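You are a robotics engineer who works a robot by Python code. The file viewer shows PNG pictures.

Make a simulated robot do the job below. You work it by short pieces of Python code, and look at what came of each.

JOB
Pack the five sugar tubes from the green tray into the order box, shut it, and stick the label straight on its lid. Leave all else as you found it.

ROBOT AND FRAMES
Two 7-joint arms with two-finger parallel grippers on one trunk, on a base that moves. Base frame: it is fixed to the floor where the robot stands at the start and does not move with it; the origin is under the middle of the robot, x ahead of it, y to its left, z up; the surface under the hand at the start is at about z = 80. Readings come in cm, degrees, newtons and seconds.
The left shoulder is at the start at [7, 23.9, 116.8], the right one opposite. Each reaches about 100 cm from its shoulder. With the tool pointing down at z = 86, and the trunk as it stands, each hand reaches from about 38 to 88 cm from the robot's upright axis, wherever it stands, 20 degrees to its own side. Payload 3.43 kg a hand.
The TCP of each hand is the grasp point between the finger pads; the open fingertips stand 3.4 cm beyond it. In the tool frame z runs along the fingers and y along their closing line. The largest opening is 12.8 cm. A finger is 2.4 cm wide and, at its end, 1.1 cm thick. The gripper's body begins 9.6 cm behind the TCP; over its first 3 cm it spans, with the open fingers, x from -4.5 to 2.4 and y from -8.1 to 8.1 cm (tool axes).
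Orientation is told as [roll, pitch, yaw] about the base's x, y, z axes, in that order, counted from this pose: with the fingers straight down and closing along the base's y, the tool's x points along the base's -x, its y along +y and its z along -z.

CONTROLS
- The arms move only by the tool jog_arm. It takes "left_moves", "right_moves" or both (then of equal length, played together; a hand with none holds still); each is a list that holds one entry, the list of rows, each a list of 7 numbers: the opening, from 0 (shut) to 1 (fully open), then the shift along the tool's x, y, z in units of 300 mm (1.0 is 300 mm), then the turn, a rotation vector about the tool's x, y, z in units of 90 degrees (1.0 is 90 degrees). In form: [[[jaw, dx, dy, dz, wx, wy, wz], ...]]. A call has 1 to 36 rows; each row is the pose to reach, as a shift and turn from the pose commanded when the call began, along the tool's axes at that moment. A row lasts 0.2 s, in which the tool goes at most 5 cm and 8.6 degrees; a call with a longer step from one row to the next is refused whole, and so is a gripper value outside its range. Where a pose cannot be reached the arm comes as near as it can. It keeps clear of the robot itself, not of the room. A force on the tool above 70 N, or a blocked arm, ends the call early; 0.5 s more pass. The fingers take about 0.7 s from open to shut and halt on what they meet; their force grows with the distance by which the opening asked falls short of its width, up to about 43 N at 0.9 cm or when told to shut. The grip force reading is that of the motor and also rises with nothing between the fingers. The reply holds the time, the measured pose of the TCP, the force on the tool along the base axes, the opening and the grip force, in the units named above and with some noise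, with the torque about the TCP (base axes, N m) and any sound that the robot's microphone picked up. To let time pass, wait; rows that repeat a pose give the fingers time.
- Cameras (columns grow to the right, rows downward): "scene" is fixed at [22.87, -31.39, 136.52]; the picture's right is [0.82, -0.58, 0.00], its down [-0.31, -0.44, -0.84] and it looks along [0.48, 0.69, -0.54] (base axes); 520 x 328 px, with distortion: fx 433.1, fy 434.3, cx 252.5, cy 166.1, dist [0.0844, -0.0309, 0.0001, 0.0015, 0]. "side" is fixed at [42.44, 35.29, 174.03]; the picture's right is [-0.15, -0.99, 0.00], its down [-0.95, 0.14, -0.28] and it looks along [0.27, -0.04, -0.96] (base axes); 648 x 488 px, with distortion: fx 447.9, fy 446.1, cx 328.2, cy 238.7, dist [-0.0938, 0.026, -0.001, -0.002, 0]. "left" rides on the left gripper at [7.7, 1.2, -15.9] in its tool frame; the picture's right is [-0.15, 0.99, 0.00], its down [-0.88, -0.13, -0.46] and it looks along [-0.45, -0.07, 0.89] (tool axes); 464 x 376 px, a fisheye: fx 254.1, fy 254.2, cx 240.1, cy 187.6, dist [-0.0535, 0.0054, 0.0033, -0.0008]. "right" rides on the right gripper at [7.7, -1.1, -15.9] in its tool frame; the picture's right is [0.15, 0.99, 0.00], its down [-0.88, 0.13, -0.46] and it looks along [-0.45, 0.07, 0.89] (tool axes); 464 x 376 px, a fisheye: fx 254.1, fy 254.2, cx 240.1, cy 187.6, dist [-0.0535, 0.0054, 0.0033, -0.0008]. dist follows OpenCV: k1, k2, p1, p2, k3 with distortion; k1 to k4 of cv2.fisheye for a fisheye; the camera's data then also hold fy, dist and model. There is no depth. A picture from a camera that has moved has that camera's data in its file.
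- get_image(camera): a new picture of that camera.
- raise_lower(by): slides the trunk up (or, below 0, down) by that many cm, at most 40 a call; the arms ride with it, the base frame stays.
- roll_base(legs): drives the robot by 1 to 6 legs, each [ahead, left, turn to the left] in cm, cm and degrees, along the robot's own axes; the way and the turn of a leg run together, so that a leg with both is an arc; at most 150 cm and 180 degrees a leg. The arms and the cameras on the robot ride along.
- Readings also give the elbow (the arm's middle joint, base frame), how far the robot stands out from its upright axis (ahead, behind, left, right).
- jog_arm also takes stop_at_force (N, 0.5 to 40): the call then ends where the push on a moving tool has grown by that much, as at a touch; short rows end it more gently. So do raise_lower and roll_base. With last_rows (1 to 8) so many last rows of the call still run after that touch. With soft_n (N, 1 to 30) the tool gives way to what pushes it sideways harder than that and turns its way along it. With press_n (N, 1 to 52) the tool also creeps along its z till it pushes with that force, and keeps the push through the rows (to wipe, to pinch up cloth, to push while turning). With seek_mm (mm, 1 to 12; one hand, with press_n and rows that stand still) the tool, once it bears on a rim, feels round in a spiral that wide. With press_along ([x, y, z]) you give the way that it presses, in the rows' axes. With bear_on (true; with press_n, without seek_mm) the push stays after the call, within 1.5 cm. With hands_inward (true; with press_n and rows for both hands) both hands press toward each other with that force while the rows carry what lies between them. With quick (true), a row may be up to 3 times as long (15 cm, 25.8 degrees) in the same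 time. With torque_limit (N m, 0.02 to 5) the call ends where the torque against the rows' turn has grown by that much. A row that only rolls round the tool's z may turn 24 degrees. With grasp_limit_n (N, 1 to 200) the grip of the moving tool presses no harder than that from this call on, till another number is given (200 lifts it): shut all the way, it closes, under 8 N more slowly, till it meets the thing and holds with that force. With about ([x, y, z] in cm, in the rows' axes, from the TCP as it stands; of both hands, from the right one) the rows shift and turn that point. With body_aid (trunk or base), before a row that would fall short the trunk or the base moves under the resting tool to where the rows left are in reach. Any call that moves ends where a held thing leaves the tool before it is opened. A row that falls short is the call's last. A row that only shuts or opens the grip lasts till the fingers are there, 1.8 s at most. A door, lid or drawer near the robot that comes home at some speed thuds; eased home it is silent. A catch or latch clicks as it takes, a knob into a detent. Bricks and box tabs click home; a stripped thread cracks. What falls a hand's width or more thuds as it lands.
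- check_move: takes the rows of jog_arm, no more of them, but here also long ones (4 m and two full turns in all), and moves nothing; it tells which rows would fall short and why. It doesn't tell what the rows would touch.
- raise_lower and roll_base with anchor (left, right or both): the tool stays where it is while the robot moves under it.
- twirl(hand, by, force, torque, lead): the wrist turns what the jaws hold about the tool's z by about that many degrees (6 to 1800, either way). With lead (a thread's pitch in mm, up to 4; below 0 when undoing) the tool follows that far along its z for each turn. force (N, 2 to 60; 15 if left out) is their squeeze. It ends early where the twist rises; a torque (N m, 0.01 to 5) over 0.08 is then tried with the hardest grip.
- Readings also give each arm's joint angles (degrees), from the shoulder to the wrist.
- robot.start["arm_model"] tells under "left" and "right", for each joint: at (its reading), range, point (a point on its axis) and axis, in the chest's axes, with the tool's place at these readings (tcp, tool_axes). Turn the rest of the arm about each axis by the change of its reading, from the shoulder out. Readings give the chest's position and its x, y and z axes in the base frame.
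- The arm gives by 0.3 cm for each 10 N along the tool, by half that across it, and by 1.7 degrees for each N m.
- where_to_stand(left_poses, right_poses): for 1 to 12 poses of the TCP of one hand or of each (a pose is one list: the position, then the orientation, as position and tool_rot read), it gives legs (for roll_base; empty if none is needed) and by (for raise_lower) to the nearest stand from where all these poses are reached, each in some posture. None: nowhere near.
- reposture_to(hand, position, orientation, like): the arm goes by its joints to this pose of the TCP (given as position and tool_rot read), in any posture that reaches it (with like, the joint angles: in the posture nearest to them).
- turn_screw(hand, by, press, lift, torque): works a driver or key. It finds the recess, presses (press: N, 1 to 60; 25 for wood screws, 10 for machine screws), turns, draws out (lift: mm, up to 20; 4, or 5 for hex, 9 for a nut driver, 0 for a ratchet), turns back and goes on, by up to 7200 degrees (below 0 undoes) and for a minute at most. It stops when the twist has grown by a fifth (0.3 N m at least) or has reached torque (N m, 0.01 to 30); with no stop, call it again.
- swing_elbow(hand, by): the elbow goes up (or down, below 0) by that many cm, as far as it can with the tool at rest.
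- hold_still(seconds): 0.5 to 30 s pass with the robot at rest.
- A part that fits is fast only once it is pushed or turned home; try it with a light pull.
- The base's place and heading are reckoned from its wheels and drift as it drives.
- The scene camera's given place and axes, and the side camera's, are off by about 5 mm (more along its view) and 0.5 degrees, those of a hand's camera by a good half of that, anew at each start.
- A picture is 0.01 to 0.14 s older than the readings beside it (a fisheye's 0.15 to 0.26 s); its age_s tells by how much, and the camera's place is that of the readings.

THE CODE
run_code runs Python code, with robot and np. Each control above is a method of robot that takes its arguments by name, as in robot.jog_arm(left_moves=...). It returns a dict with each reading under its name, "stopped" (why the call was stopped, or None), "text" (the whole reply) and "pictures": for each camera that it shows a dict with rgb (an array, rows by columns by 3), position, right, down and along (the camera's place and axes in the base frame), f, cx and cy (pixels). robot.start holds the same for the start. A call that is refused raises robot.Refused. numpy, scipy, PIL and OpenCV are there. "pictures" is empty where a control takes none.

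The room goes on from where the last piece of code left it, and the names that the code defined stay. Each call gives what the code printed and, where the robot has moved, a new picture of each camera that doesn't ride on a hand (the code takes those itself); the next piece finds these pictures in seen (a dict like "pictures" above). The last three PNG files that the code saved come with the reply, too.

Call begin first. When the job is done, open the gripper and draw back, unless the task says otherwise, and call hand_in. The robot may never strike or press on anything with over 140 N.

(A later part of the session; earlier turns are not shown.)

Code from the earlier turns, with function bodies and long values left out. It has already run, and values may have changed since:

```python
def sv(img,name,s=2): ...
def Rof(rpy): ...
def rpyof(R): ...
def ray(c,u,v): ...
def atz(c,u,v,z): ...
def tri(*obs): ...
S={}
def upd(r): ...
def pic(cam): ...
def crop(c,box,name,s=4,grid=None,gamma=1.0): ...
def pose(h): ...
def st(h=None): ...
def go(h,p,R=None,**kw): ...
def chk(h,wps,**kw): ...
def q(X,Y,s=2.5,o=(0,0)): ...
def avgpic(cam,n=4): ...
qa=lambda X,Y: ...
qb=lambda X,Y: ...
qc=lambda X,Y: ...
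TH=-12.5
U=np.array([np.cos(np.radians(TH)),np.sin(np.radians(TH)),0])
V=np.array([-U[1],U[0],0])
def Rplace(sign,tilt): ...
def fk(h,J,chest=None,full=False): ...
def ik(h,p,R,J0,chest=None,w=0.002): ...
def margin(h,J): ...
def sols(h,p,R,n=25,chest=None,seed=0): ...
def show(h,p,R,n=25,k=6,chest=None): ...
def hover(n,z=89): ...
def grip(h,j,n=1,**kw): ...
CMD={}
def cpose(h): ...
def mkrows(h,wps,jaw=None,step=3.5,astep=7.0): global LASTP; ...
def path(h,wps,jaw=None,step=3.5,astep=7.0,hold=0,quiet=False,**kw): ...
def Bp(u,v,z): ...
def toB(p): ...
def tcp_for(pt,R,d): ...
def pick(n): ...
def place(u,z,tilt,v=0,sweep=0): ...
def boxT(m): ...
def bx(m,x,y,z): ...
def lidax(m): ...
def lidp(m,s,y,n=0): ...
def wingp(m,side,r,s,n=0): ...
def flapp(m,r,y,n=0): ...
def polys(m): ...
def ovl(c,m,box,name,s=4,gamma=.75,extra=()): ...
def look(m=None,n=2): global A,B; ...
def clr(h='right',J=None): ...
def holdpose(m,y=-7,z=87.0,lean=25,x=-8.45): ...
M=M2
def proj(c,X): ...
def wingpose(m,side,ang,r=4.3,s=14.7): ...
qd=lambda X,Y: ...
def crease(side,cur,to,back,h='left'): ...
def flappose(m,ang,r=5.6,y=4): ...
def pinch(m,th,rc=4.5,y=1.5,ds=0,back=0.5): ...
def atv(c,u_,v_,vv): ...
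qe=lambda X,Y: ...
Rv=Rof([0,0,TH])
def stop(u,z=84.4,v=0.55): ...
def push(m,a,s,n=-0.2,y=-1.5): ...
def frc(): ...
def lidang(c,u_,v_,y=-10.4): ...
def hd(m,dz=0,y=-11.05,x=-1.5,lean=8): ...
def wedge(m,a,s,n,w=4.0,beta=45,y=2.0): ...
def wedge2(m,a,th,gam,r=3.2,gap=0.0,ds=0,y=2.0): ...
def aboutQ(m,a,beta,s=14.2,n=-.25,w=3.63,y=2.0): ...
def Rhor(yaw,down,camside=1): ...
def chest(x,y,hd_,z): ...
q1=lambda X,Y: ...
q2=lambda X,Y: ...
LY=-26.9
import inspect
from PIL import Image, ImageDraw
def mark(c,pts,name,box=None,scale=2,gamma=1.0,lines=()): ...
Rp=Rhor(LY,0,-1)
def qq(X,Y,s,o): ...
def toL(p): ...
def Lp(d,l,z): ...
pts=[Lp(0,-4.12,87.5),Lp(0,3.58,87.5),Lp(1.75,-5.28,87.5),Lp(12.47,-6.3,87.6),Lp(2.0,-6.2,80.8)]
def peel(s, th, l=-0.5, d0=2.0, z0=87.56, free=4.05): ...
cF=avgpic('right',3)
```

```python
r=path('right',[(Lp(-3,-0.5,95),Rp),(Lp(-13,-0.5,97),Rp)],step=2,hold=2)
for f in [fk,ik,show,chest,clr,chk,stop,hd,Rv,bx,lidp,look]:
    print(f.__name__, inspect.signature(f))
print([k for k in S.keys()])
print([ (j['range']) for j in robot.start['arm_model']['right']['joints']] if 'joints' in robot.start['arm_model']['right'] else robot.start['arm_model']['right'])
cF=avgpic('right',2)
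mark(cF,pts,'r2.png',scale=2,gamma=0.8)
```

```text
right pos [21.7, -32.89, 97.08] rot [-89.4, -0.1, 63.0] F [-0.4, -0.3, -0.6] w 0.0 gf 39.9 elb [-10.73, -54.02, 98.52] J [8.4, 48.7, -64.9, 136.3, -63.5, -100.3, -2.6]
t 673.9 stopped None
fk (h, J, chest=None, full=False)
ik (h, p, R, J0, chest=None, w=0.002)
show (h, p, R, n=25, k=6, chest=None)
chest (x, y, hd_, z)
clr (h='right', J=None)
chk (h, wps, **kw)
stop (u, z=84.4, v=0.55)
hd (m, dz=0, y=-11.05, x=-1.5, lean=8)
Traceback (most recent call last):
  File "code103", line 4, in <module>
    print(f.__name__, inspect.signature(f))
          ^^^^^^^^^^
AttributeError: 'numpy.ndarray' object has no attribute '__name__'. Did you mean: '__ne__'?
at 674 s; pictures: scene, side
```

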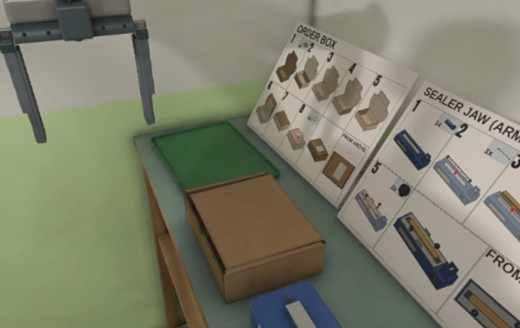

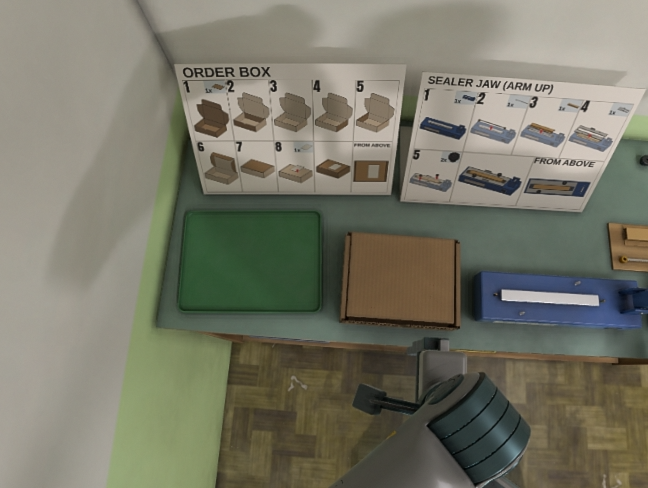

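```python
print([k for k in S.keys()])
am=robot.start['arm_model']['right']
print(am)
cF=avgpic('right',2)
mark(cF,pts,'r2.png',scale=2,gamma=0.8)
print(S.get('chest'), S.get('base'))
```

```text
['stopped', 'clock', 'left_position', 'left_tool_rot', 'left_wrist_force', 'left_ft_torque', 'left_gripper_width', 'left_grasp_force', 'left_joint angles', 'left_elbow', 'right_position', 'right_tool_rot', 'right_wrist_force', 'right_ft_torque', 'right_gripper_width', 'right_grasp_force', 'right_joint angles', 'right_elbow', 'trunk travel left (down, up)', 'robot x, y, heading', 'stands out', 'chest position', 'chest axes', 'arm_model', "right joints allow a turn about the tool's z of", 'taken', 'right hand out of reach, approached as far as the arm can', "left joints allow a turn about the tool's z of", 'left hand out of reach, approached as far as the arm can', 'left_mean force', 'right_mean force', 'stopped in row 11 (left hand)', 'stopped in row 3 (left hand)', 'stopped in row 25 (right hand)', 'stopped in row 8 (right hand)', 'right_still pressing with', 'stopped in row 13 (left hand)']
{'at': [97.33, 9.77, -88.92, 63.64, -84.67, 95.12, -125.82], 'range': [[-66.0, 170.0], [-23.0, 147.0], [-147.0, 147.0], [2.0, 144.0], [-164.0, 164.0], [-115.0, 115.0], [-172.0, 172.0]], 'point': [[6.51, -16.52, 0.04], [6.51, -24.13, 0.02], [19.07, -26.32, 1.69], [48.9, -28.19, 5.71], [57.79, -21.42, 7.06], [71.12, -2.94, 9.25], [71.16, -2.93, 3.75]], 'axis': [[0.0, -1.0, -0.0016], [0.1317, 0.0016, -0.9913], [0.9769, -0.1699, 0.1295], [-0.1348, -0.0202, 0.9907], [0.5822, 0.8074, 0.0957], [-0.8109, 0.5852, -0.0047], [0.0076, 0.0025, -1.0]], 'slides': [False, False, False, False, False, False, False], 'tcp': [71.3, -2.88, -14.35], 'tool_axes': [[-1.0, 0.0, -0.0076], [-0.0001, 1.0, 0.0025], [0.0076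, 0.0025, -1.0]]}
None None
at 674 s; pictures: r2.png
```

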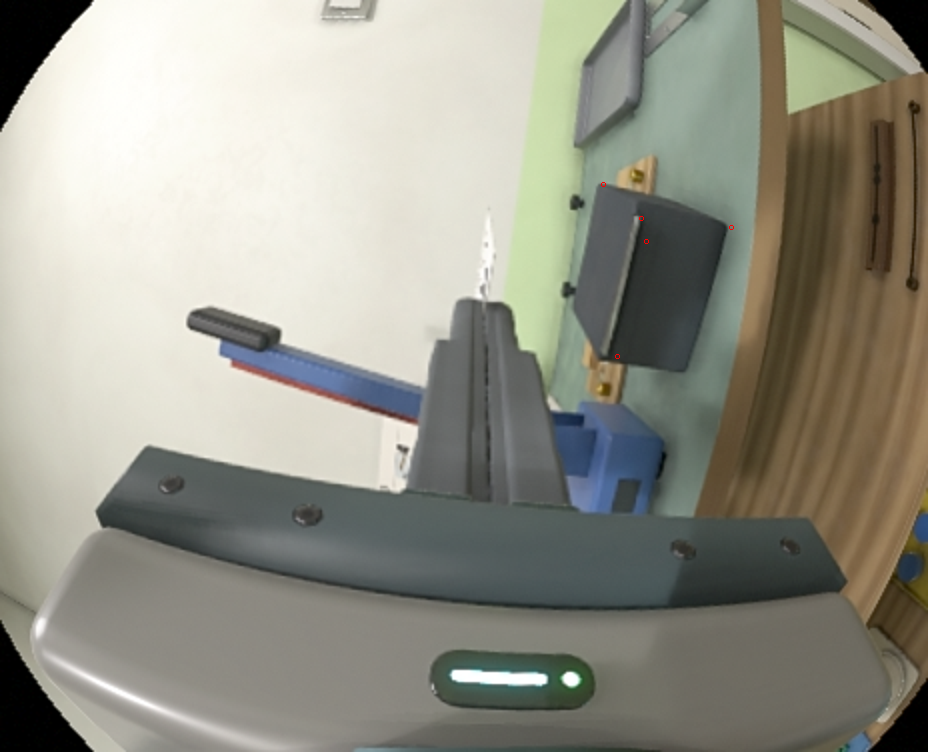

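```python
print(S['robot x, y, heading'],S['chest position'],S['chest axes'],S['trunk travel left (down, up)'],S['stands out'])
print(chest(-14,14,0,128.5))
Jr=np.array(S['right_joint angles']); Jl=np.array(S['left_joint angles'])
for bp in [(-23.7,-0.2,0.3),(-14,0,0),(-14,7,0),(-14,14,0),(-10,7,0)]:
    ch=chest(*bp,128.5)
    print('base',bp)
    for nm,h,p,R,J0 in [('lay','right',Bp(-7,0.5,90),Rhor(TH,13,-1),np.array([37,2,-74,92,-34,-93,-9.])),
                   ('back','right',Bp(-20,0.5,96),Rhor(TH,13,-1),np.array([37,2,-74,92,-34,-93,-9.])),
                   ('left','left',Bp(5,0.5,90.5),Rof([0,0,TH-90]),Jl)]:
        out=ik(h,p,R,J0,chest=ch)
        print('  ',nm,[np.round(o,1) for o in out] if isinstance(out,tuple) else np.round(out,1))
print(chk('right',[(np.array([24,-20,100.]),Rhor(-20,5,-1)),(np.array([26,-5,100.]),Rhor(TH,10,-1)),(Bp(-20,0.5,98),Rhor(TH,13,-1)),(Bp(-7,0.5,96),Rhor(TH,13,-1)),(Bp(-7,0.5,90),Rhor(TH,13,-1))]))
```

```text
[-23.71, -0.22, 0.3] [-23.22, -0.01, 128.64] [[1.0, 0.0035, -0.0032], [-0.0035, 1.0, 0.0001], [0.0032, -0.0001, 1.0]] [-76.7, 17.3] [67.9, 29.9, 58.6, 62.2]
(array([-13.6,  14. , 128.5]), array([[1., 0., 0.],
       [0., 1., 0.],
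       [0., 0., 1.]]))
base (-23.7, -0.2, 0.3)
   lay [array([ 52.8, -22. , -89.7,  43.6, -23.6, -79.2,  12.3]), np.float64(0.3)]
   back [array([ 40.4, -21.2, -79.1,  70.2, -41.4, -97.2,  -6.1]), np.float64(0.0)]
   left [array([ 79.1,  -0.5, -92.3,  10. ,  89.8, -73.7, -92. ]), np.float64(2.1)]
base (-14, 0, 0)
   lay [array([ 39. , -18.2, -79.6,  63.9, -41.7, -90. ,   0.3]), np.float64(0.0)]
   back [array([  33.7,  -20.7,  -85.3,   81.7,  -47.2, -107.8,   -9.7]), np.float64(0.0)]
   left [array([ 80.7,  19.2, -96.9,  56.5,  88.3, -77.1, -64.5]), np.float64(0.0)]
base (-14, 7, 0)
   lay [array([ 37.6,  -8. , -78.8,  78.3, -41.5, -92.2,  -3.3]), np.float64(0.0)]
   back [array([  33. ,  -11.4,  -84.8,   95.3,  -48.3, -110.1,  -13.5]), np.float64(0.0)]
   left [array([ 80.6,  11.9, -97. ,  52.5,  88.3, -77.5, -61.2]), np.float64(0.0)]
base (-14, 14, 0)
   lay [array([ 36.5,   1.4, -77.7,  89.3, -40.9, -92.6,  -5.3]), np.float64(0.0)]
   back [array([  32.2,   -2.3,  -83.8,  106.7,  -49. , -110.9,  -16.1]), np.float64(0.0)]
   left [array([ 80.4,   3.3, -97.1,  45. ,  88.7, -78. , -60.1]), np.float64(0.0)]
base (-10, 7, 0)
   lay [array([ 35. ,  -7.2, -80.8,  83.7, -43.8, -96.7,  -4.7]), np.float64(0.0)]
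   back [array([  30.5,  -11.9,  -87.7,   98.4,  -51.6, -114. ,  -14.9]), np.float64(0.0)]
   left [array([ 80.9,  17.2, -97.6,  66.4,  86.2, -77.2, -52.3]), np.float64(0.0)]
right hand would fall short: row 8, 11 (row 8: the arm would meet the robot's body; short by 5.0 cm and 0.0 degrees; the last pose is in reach with the trunk moved by -5.0 cm; with body_aid the robot looks for a place from which the rows are in reach)
None
at 674 s; pictures: scene, side
```

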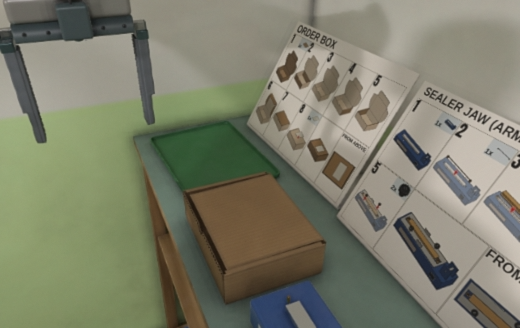

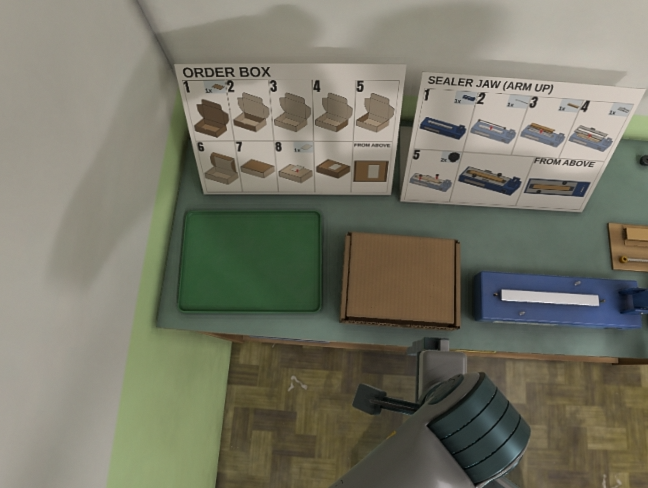

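```python
RL=Rof([0,0,TH-90])
wl=[(np.array([50,14,114.]),RL)]
wr=[(np.array([23,-20,101.]),Rhor(-15,8,-1)),(np.array([25,-6,102.]),Rhor(-8,13,-1))]
print(chk('left',wl)); print(chk('right',wr))
r=path('left',wl,step=3,hold=1)
r=path('right',wr,step=2.5,astep=4,hold=1)
print(clr(), S['stands out'])
```

```text
every row is in reach
None
every row is in reach
None
left pos [50.14, 14.09, 114.12] rot [0.0, -0.2, -102.3] F [0.2, -0.5, -0.3] w 12.77 gf 0.0 elb [24.15, 35.96, 134.42] J [97.8, 20.5, -90.1, 66.4, 95.7, -95.1, -56.3]
t 675.7 stopped None
right pos [25.05, -5.86, 101.92] rot [-76.9, -0.3, 82.2] F [-0.3, 0.2, -0.9] w 0.0 gf 39.4 elb [-2.88, -30.37, 88.44] J [17.2, 12.7, -66.0, 137.1, -53.1, -98.9, -38.2]
t 678.9 stopped None
29.7 [82.0, 29.9, 43.4, 39.0]
at 679 s; pictures: scene, side
```

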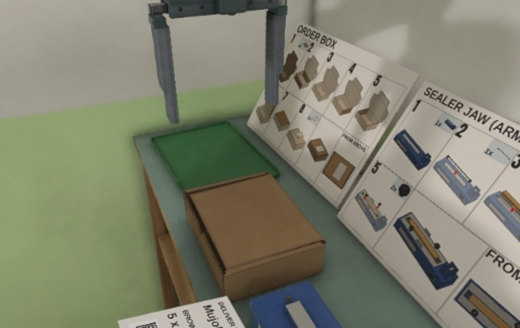

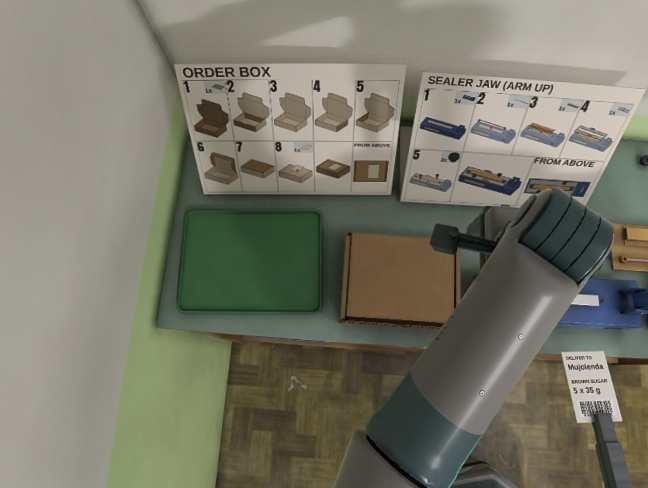

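```python
r=robot.roll_base(legs=[[9.7,14.0,-0.3]])
upd(r); CMD.clear(); st()
print(S['robot x, y, heading'],S['chest position'])
```

```text
left pos [60.01, 28.11, 114.02] rot [0.0, -0.3, -102.3] F [-0.8, 0.7, 0.0] w 12.77 gf 0.1 elb [33.66, 49.74, 134.67] J [98.6, 20.5, -91.0, 66.4, 96.6, -94.8, -56.4]
right pos [35.08, 8.05, 101.99] rot [-76.7, -0.1, 82.0] F [0.6, 0.3, 0.0] w 0.0 gf 39.2 elb [7.03, -16.41, 88.21] J [17.2, 12.6, -65.9, 137.1, -53.1, -99.1, -38.4]
t 680.8 stopped None
[-13.77, 13.65, 0.3] [-13.46, 14.01, 128.61]
at 681 s; pictures: scene, side
```

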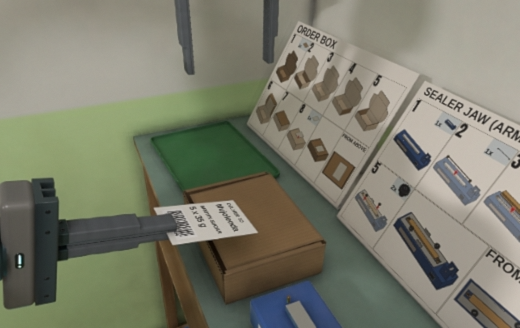

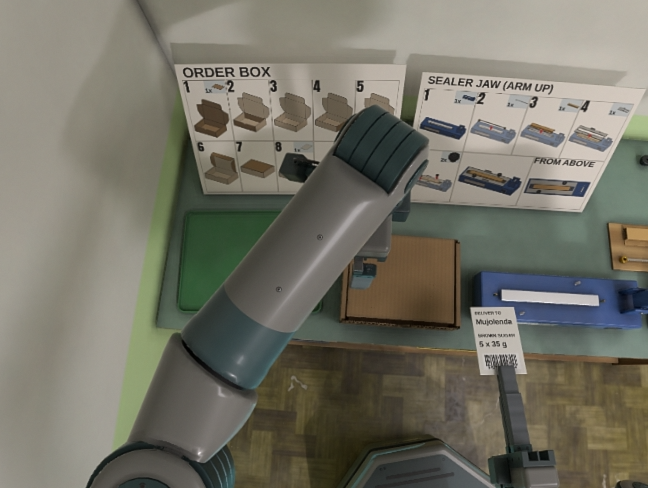

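```python
R12=Rhor(TH,12,-1)
wr=[(Bp(-13,-3,100),R12),(Bp(-7.2,0.5,97),R12)]
print(chk('right',wr+[(Bp(-7.2,0.5,90),R12)]))
r=path('right',wr,step=2,astep=3,hold=2)
cl=avgpic('left',4); cs=avgpic('side',3); csc=avgpic('scene',3)
ovl(cl,M,(0,0,464,376),'l.png',2,0.8)
```

```text
every row is in reach
None
right pos [49.55, 19.62, 96.96] rot [-78.0, -0.3, 77.5] F [0.5, -0.7, -0.2] w 0.0 gf 39.3 elb [14.04, -5.55, 91.48] J [27.4, -2.8, -61.5, 99.1, -51.2, -87.3, -24.2]
t 684.4 stopped None
at 684 s; pictures: scene, side, l.png
```

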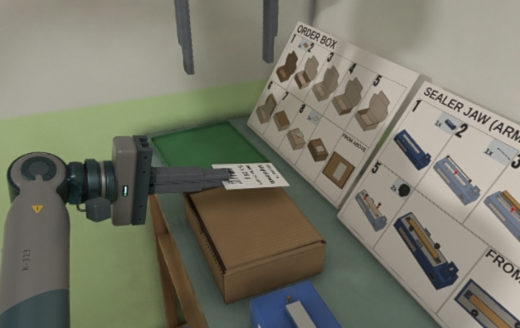

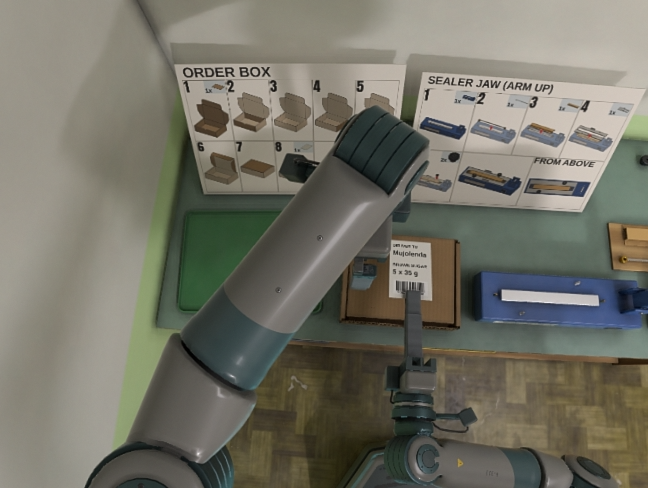

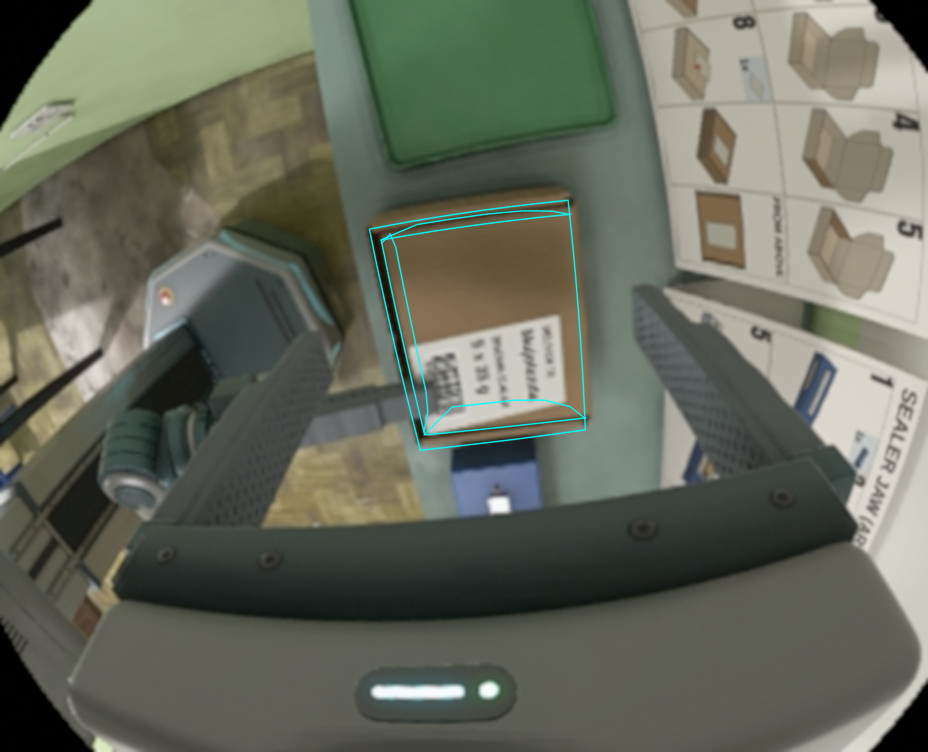

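```python
import cv2
def projN(c,X):
    return np.array([np.array(proj(c,x)).ravel()[:2] for x in X])
def rect(c,name,zf=lambda u,v:86.85,ur=(-13,13),vr=(-15,15),res=30,gamma=0.8,grid=True,save=True):
    # top view: up = +u, left = +v
    us=np.linspace(ur[1],ur[0],27); vs=np.linspace(vr[1],vr[0],31)
    G=projN(c,[Bp(u,v,zf(u,v)) for u in us for v in vs]).reshape(27,31,2)
    H=int((ur[1]-ur[0])*res); W=int((vr[1]-vr[0])*res)
    from scipy.interpolate import RectBivariateSpline as RB
    yy=(np.arange(H)+0.5)/H; xx=(np.arange(W)+0.5)/W
    mx=RB(np.linspace(0,1,27),np.linspace(0,1,31),G[...,0])(yy,xx).astype(np.float32)
    my=RB(np.linspace(0,1,27),np.linspace(0,1,31),G[...,1])(yy,xx).astype(np.float32)
    im=cv2.remap(np.asarray(c['rgb']).astype(np.float32),mx,my,cv2.INTER_CUBIC)
    raw=im.copy()
    im=(255*(np.clip(im,0,255)/255)**gamma).astype(np.uint8)
    I=Image.fromarray(im); d=ImageDraw.Draw(I)
    if grid:
        for u in range(int(np.ceil(ur[0]/2)*2),int(ur[1])+1,2):
            for v in range(int(np.ceil(vr[0]/2)*2),int(vr[1])+1,2):
                x=(vr[1]-v)*res;y=(ur[1]-u)*res
                d.line([x-2,y,x+2,y],fill=(0,255,255) if (u or v) else (255,0,0)); d.line([x,y-2,x,y+2],fill=(0,255,255) if (u or v) else (255,0,0))
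    if save: I.save(name)
    return raw
r=path('right',[(Bp(-6.9,0.6,91.3),R12)],step=1,hold=2,stop_at_force=2)
print(toB(pose('right')[0]))
cl=avgpic('left',4); cs=avgpic('side',4)
a=rect(cl,'l.png'); b=rect(cs,'s.png')
cr=avgpic('right',3); mark(cr,[],'r.png',scale=2,gamma=0.8)
```

```text
right pos [50.13, 19.73, 91.33] rot [-78.0, -0.2, 77.5] F [-0.8, -0.6, 0.0] w 0.0 gf 39.4 elb [13.13, -5.79, 90.87] J [25.8, -2.0, -63.2, 92.1, -53.2, -83.3, -16.5]
t 687.2 stopped None
[-6.84  0.44 91.33]
at 687 s; pictures: scene, side, l.png, s.png, r.png
```

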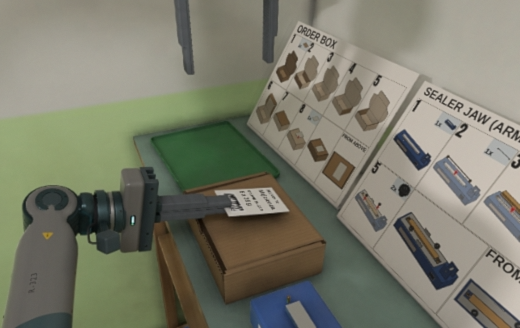

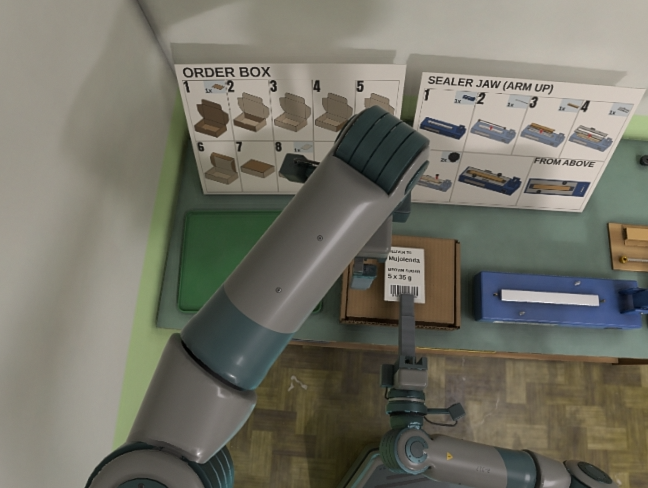

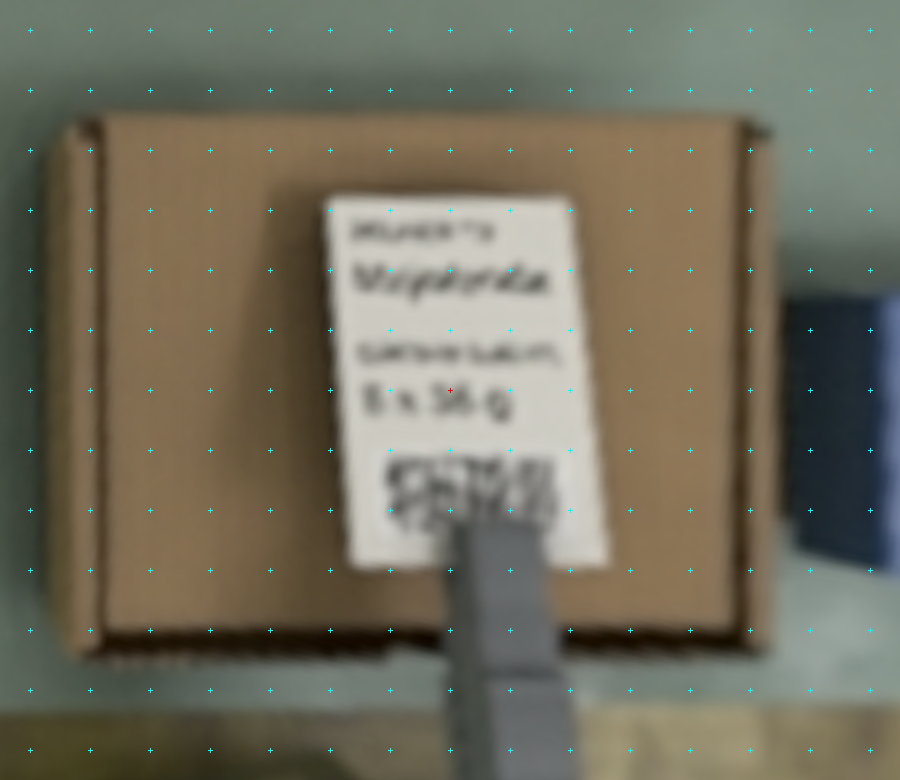

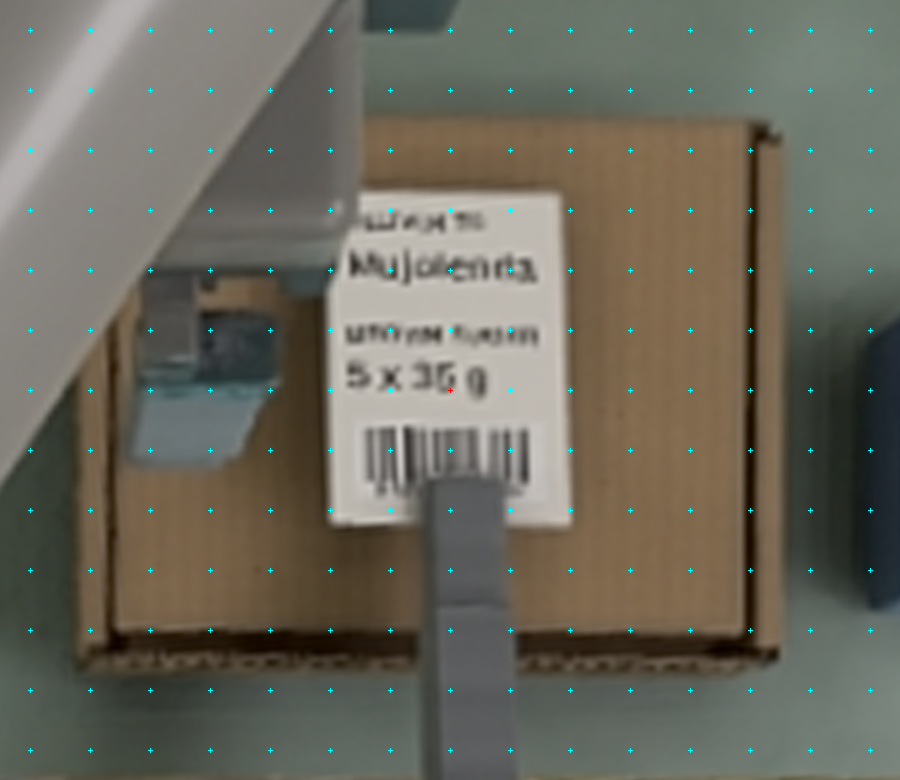

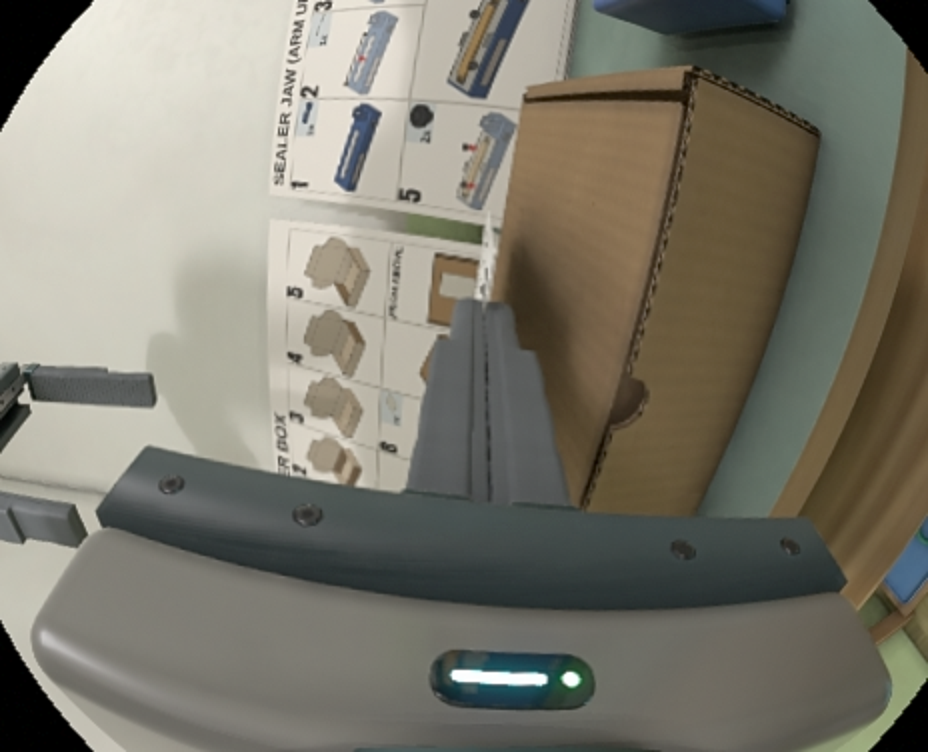

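```python
from scipy.ndimage import gaussian_filter
def edgefit(raw,axis,pos,span,sign,ur=(-13,13),vr=(-15,15),res=30,win=0.7,ch=None):
    g=gaussian_filter(raw.mean(2) if ch is None else ch,3)
    out=[]
    for t in np.linspace(span[0],span[1],25):
        if axis=='v':   # edge at v=pos, running along u
            y=int((ur[1]-t)*res); x0=int((vr[1]-pos-win)*res); x1=int((vr[1]-pos+win)*res)
            d=np.gradient(g[y])[x0:x1]*sign; k=np.argmax(d); w=np.clip(d-0.6*d[k],0,None)
            out.append((t,vr[1]-(x0+0.5+(w*np.arange(len(d))).sum()/w.sum())/res))
        else:
            x=int((vr[1]-t)*res); y0=int((ur[1]-pos-win)*res); y1=int((ur[1]-pos+win)*res)
            d=np.gradient(g[:,x])[y0:y1]*sign; k=np.argmax(d); w=np.clip(d-0.6*d[k],0,None)
            out.append((t,ur[1]-(y0+0.5+(w*np.arange(len(d))).sum()/w.sum())/res))
    out=np.array(out); p=np.polyfit(out[:,0],out[:,1],1)
    ang=np.degrees(np.arctan(p[0]))*(1 if axis=='v' else -1)
    return round(float(np.polyval(p,np.mean(span))),2),round(float(ang),2),round(float(np.std(out[:,1]-np.polyval(p,out[:,0]))),3)
R10=Rhor(TH,10,-1)
r=path('right',[(Bp(-6.8,0.85,90.2),R10)],step=0.5,astep=1,hold=2,stop_at_force=2)
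tb=toB(pose('right')[0]); print(tb)
cl=avgpic('left',5); cs=avgpic('side',4)
zl=lambda u,v: tb[2]-(u-tb[0])*np.tan(np.radians(10))
zd=lambda u,v: 86.9-(9-u)*np.tan(np.radians(2))
a=rect(cl,'l.png',zf=zl); a2=rect(cl,'l2.png',zf=zd,save=False)
print('label L',edgefit(a,'v',4.9,(-4,5.5),1),'R',edgefit(a,'v',-2.8,(-4,5.5),-1),'far',edgefit(a,'u',6.3,(-2,4),1))
print('lid L',edgefit(a2,'v',11.5,(-7,8),1,win=0.3),'R',edgefit(a2,'v',-9.4,(-7,8),-1,win=0.4),'front',edgefit(a2,'u',-8,(3,10),-1,win=0.5))
b=rect(cs,'s.png',zf=zl); b2=rect(cs,'s2.png',zf=zd,save=False)
print('side: label R',edgefit(b,'v',-3.2,(-4,5.5),-1),'L',edgefit(b,'v',4.6,(-4,2.5),1),' lid R',edgefit(b2,'v',-9.9,(-7,8),-1,win=0.4))
```

```text
right pos [50.13, 20.05, 90.28] rot [-79.8, 0.0, 77.5] F [0.3, -0.7, 0.2] w 0.0 gf 39.8 elb [12.93, -5.28, 90.78] J [25.6, -2.2, -64.2, 89.2, -55.5, -82.0, -13.6]
t 688.4 stopped None
[-6.91  0.75 90.28]
label L (5.08, -0.06, 0.012) R (-2.67, -0.12, 0.016) far (6.33, -0.35, 0.014)
lid L (11.35, 0.43, 0.013) R (-9.55, 0.7, 0.015) front (-8.06, 0.57, 0.014)
side: label R (-2.93, -0.98, 0.005) L (4.75, -0.92, 0.013)  lid R (-9.91, 0.03, 0.013)
at 688 s; pictures: scene, side, l.png, s.png
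```

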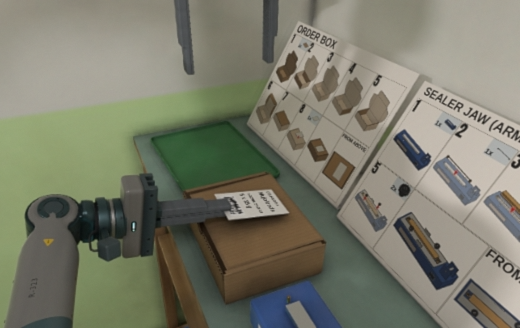

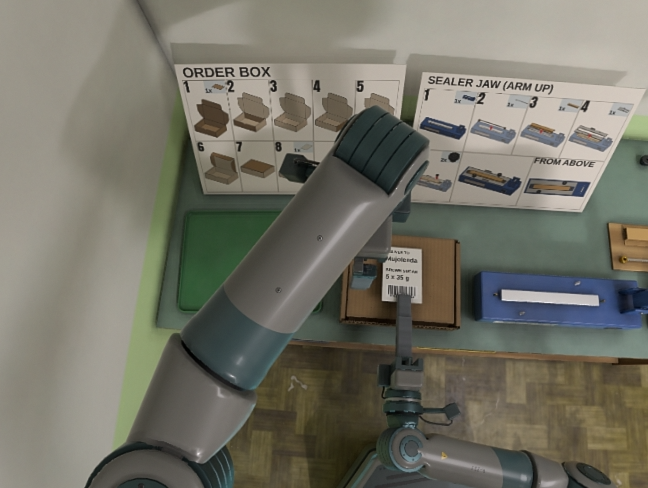

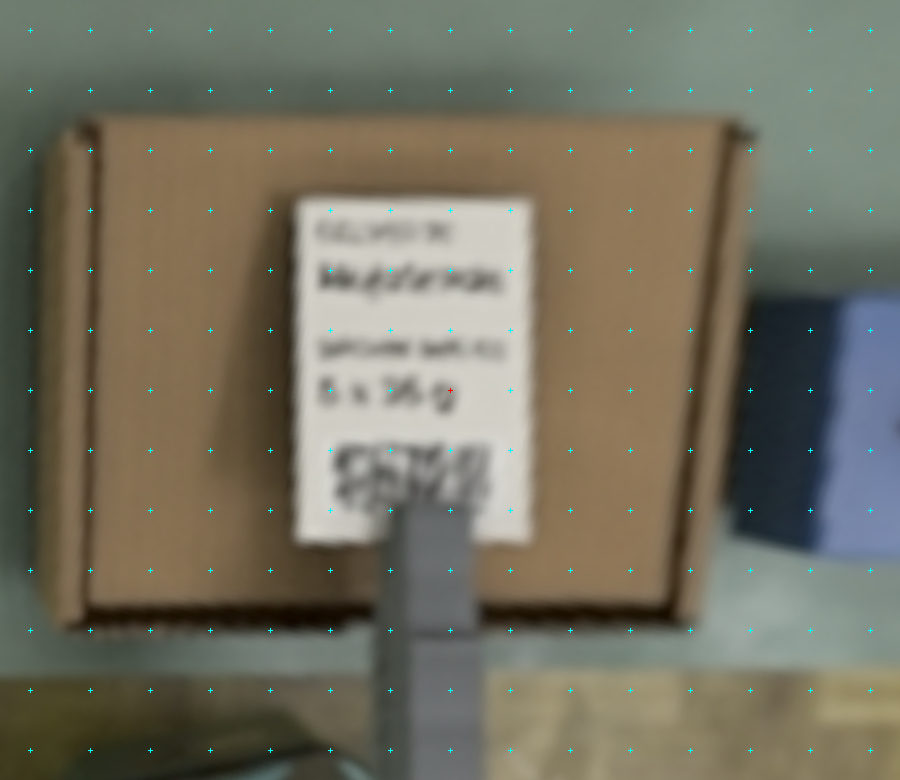

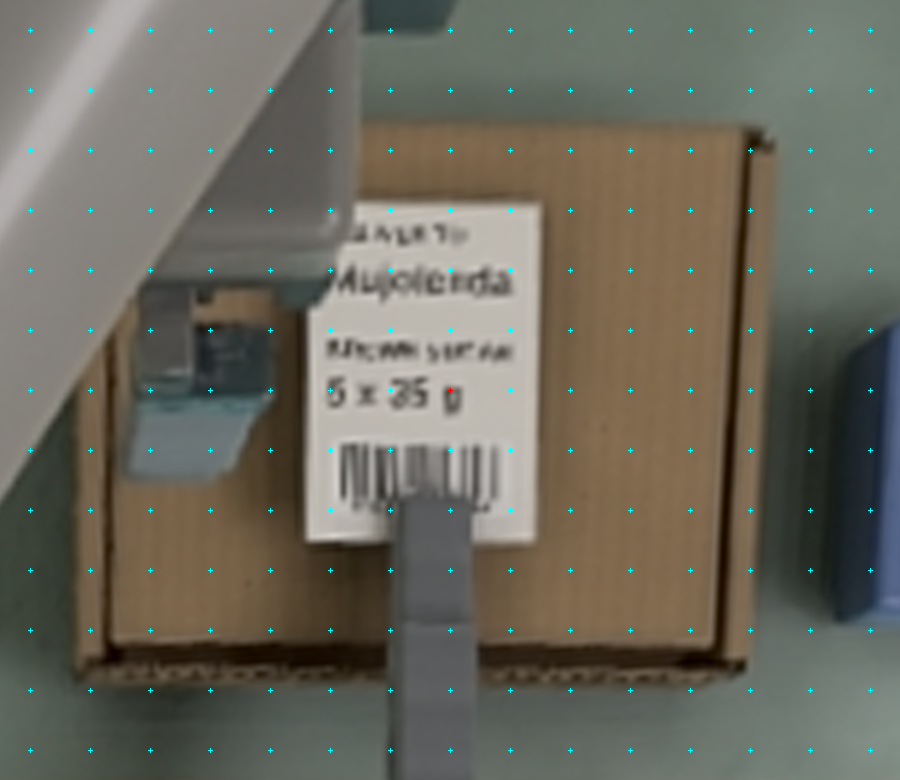

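```python
R10=Rhor(TH+0.8,10,-1)
r=path('right',[(Bp(-6.75,0.45,89.8),R10)],step=0.3,astep=1,hold=3)
def meanF(h='right',s=1.0):
    r=robot.hold_still(seconds=s); upd(r)
    f=np.array(r.get(h+'_mean force',r[h+'_wrist_force'])); return np.round([f@U,f@V,f[2]],2), np.round(r[h+'_ft_torque'],3)
print(toB(pose('right')[0]),meanF())
for z in [89.5,89.3,89.1,88.9]:
    r=path('right',[(Bp(-6.75,0.45,z),R10)],step=0.3,astep=1,hold=1,quiet=True)
    f,t=meanF(s=0.6)
    print(z,toB(pose('right')[0]),f,t, [l for l in r['text'].split('\n') if 'sound' in l.lower() or 'heard' in l.lower()])
    if f[2]>0.6: break
cr=avgpic('right',3); mark(cr,[],'r.png',box=(200,20,380,240),scale=4,gamma=0.8)
```

```text
right pos [50.12, 19.62, 89.79] rot [-80.0, 0.4, 78.4] F [0.1, 0.4, -0.1] w 0.0 gf 39.6 elb [12.79, -6.07, 90.31] J [25.3, -1.1, -64.5, 89.6, -55.5, -81.0, -13.4]
t 689.5 stopped None
[-6.83  0.33 89.79] (array([ 0.15, -0.08, -0.05]), array([ 0.05, -0.03,  0.02]))
89.5 [-6.64  0.29 89.48] [-0.25 -0.23 -0.17] [ 0.01  0.   -0.02] []
89.3 [-6.76  0.45 89.07] [ 0.28  0.29 -0.65] [ 0.   -0.01  0.  ] []
89.1 [-6.79  0.55 89.16] [ 0.28  0.52 -0.14] [ 0.   -0.02 -0.01] []
88.9 [-6.85  0.32 89.07] [0.22 0.69 1.08] [-0.02 -0.15  0.1 ] []
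at 695 s; pictures: scene, side, r.png
```

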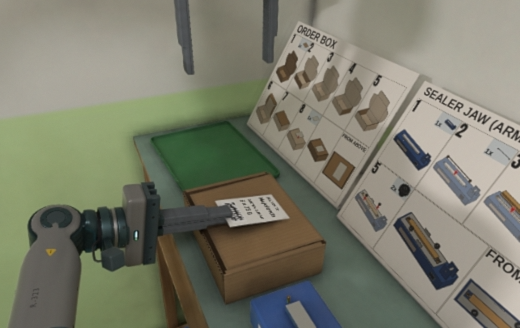

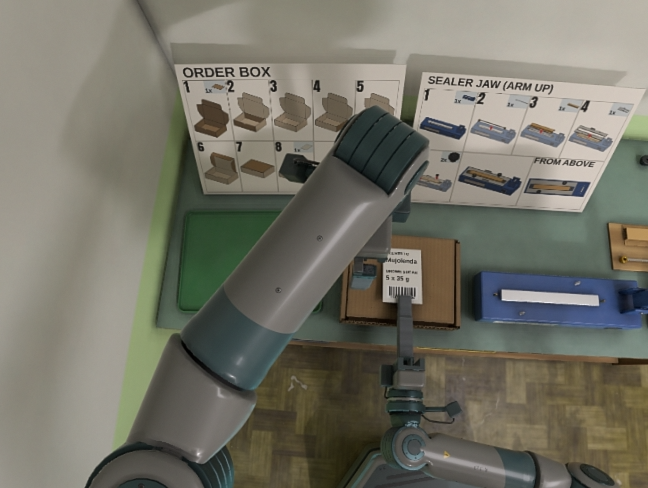

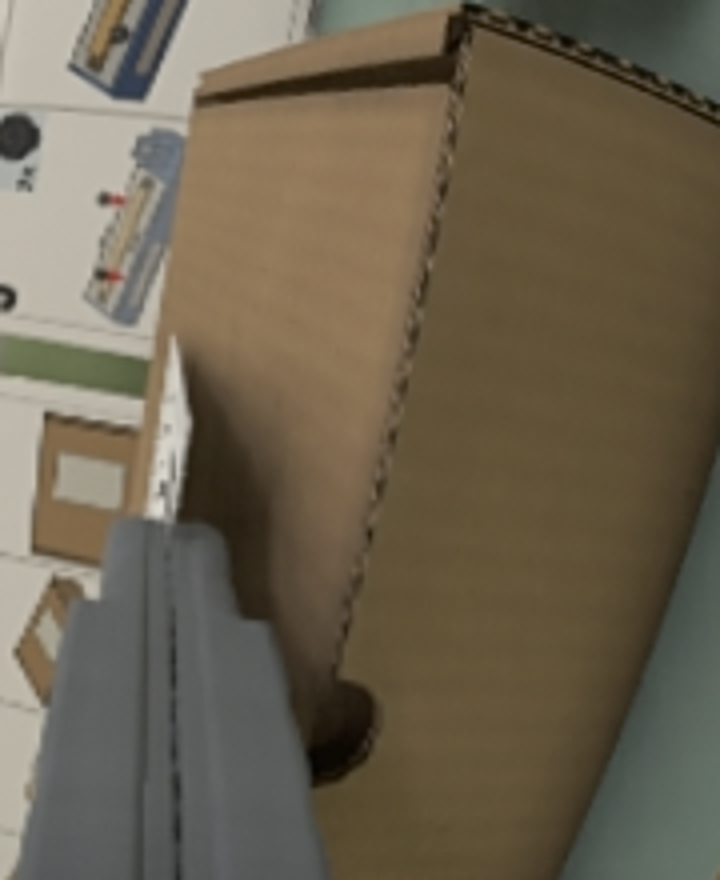

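```python
def meas(zl,lv=(4.8,-2.95),far=6.3,name='l.png',side=True):
    cl=avgpic('left',5)
    a=rect(cl,name,zf=zl); a2=rect(cl,'l2.png',zf=zd,save=False)
    print('label L',edgefit(a,'v',lv[0],(-4,5.5),1),'R',edgefit(a,'v',lv[1],(-4,5.5),-1),'far',edgefit(a,'u',far,(-2,4),1))
    print('lid L',edgefit(a2,'v',11.4,(-7,8),1,win=0.3),'R',edgefit(a2,'v',-9.5,(-7,8),-1,win=0.4),'front',edgefit(a2,'u',-8,(3,10),-1,win=0.5))
    if side:
        cs=avgpic('side',4)
        b=rect(cs,'s.png',zf=zl,save=False); b2=rect(cs,'s2.png',zf=zd,save=False)
        print('side: label R',edgefit(b,'v',lv[1]-0.3,(-4,5.5),-1),'L',edgefit(b,'v',lv[0]-0.3,(-4,2.5),1),' lid R',edgefit(b2,'v',-9.9,(-7,8),-1,win=0.4))
zl=lambda u,v: 89.05-(u+6.8)*np.tan(np.radians(9.7))
meas(zl)
for z in [89.1,89.35]:
    r=path('right',[(Bp(-6.75,0.45,z),R10)],step=0.3,astep=1,hold=1,quiet=True)
    f,t=meanF(s=0.6)
    print(z,toB(pose('right')[0]),f,t)
```

```text
label L (4.9, 0.61, 0.015) R (-2.84, 0.77, 0.016) far (6.37, 0.9, 0.01)
lid L (11.35, 0.52, 0.016) R (-9.54, 0.81, 0.015) front (-8.05, 0.53, 0.015)
side: label R (-3.11, 0.38, 0.016) L (4.53, 0.62, 0.002)  lid R (-9.91, 0.03, 0.013)
89.1 [-6.71  0.59 89.15] [ 0.08 -0.14  0.16] [0.03 0.01 0.02]
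89.35 [-6.87  0.3  89.47] [0.15 0.29 0.09] [0.   0.02 0.  ]
at 698 s; pictures: scene, side, l.png
```

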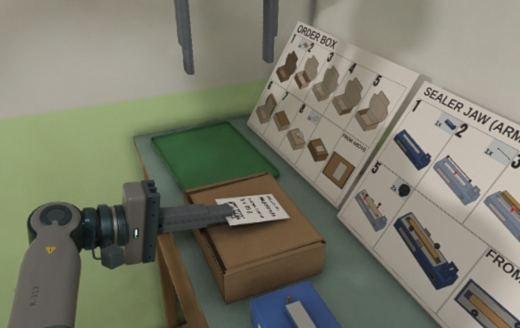

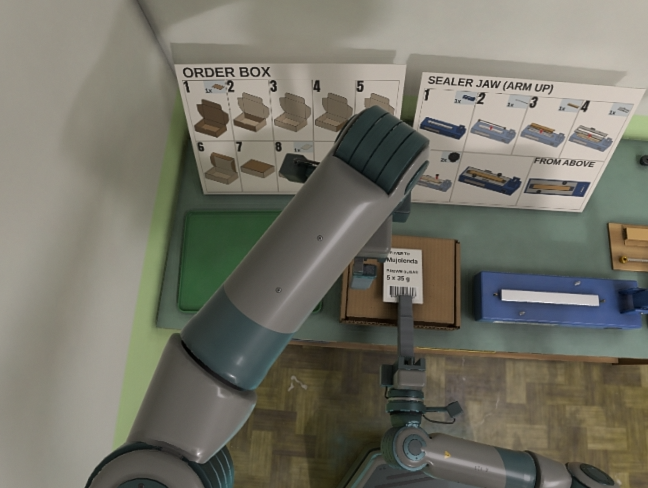

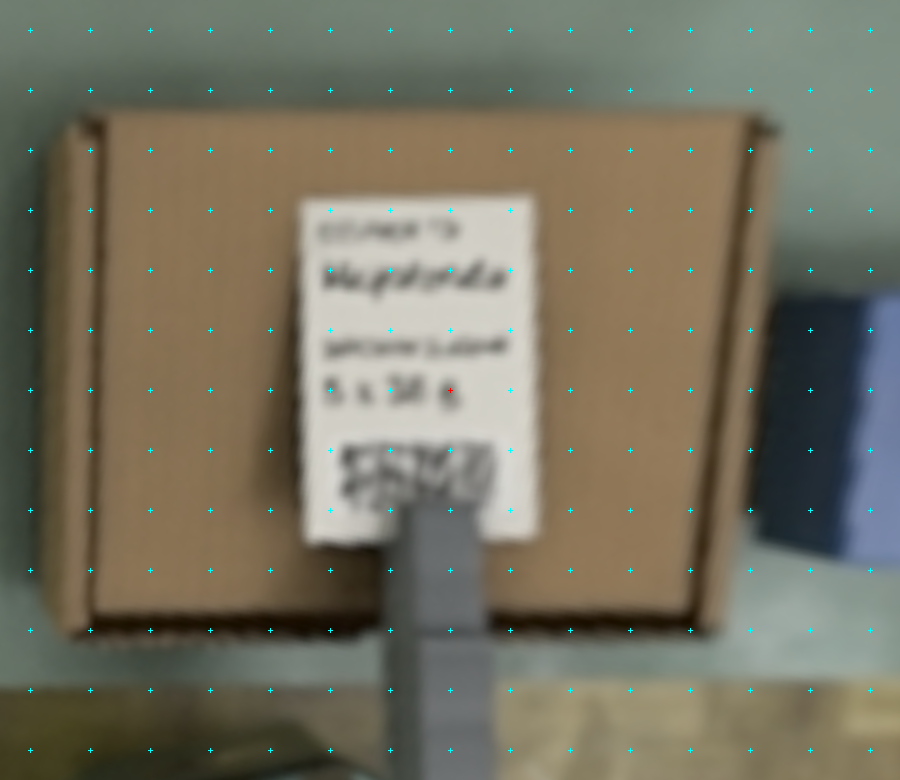

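```python
Jl=np.array(S['left_joint angles'])
for yw in [TH,TH-180]:
    R=Rof([0,0,yw])
    print(yw, [np.round(o,1) for o in ik('left',Bp(-6.6,0.9,91),R,Jl)])
    Rm=Rof([0,0,(yw+TH-90)/2])
    chk('left',[(Bp(-3,5,108),Rm),(Bp(-6.6,0.9,103),R),(Bp(-6.6,0.9,91),R)])
```

```text
-12.5 [array([ 77.2,  19.3, -91.5,  83.6,  78.5, -83. ,  52.5]), np.float64(0.0)]
every row is in reach
-192.5 [array([  82.6,   18.8, -100.4,   83.6,   84.3,  -76.5, -126.5]), np.float64(0.0)]
every row is in reach
at 698 s; pictures: scene, side
```

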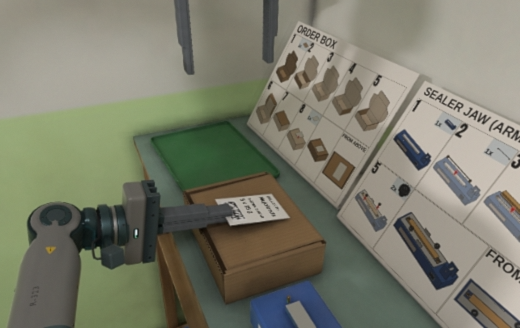

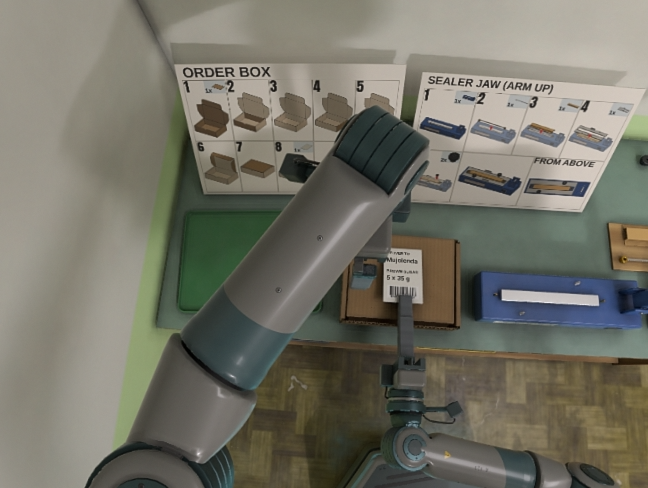

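```python
RS=Rof([0,0,TH-180+0.6])
r=path('left',[(Bp(-4,5,108),Rof([0,0,TH-150]),0.6),(Bp(-7.0,0.9,102),RS,0.4),(Bp(-7.0,0.9,96),RS,0.4)],step=2.5,astep=7,hold=2)
print(toB(pose('left')[0]))
cl=avgpic('left',4); mark(cl,[],'l.png',scale=2,gamma=0.8)
a=rect(cl,'l2.png',zf=lambda u,v: 89.4-(u+6.8)*np.tan(np.radians(10)))
```

```text
left pos [50.2, 20.03, 95.97] rot [0.2, 0.2, 167.7] F [1.1, -1.1, -0.4] w 6.48 gf 0.1 elb [34.04, 49.87, 124.49] J [84.3, 20.3, -95.0, 87.6, 84.6, -82.6, -124.4]
t 702.0 stopped None
[-6.84  0.75 95.97]
at 702 s; pictures: scene, side, l.png, l2.png
```

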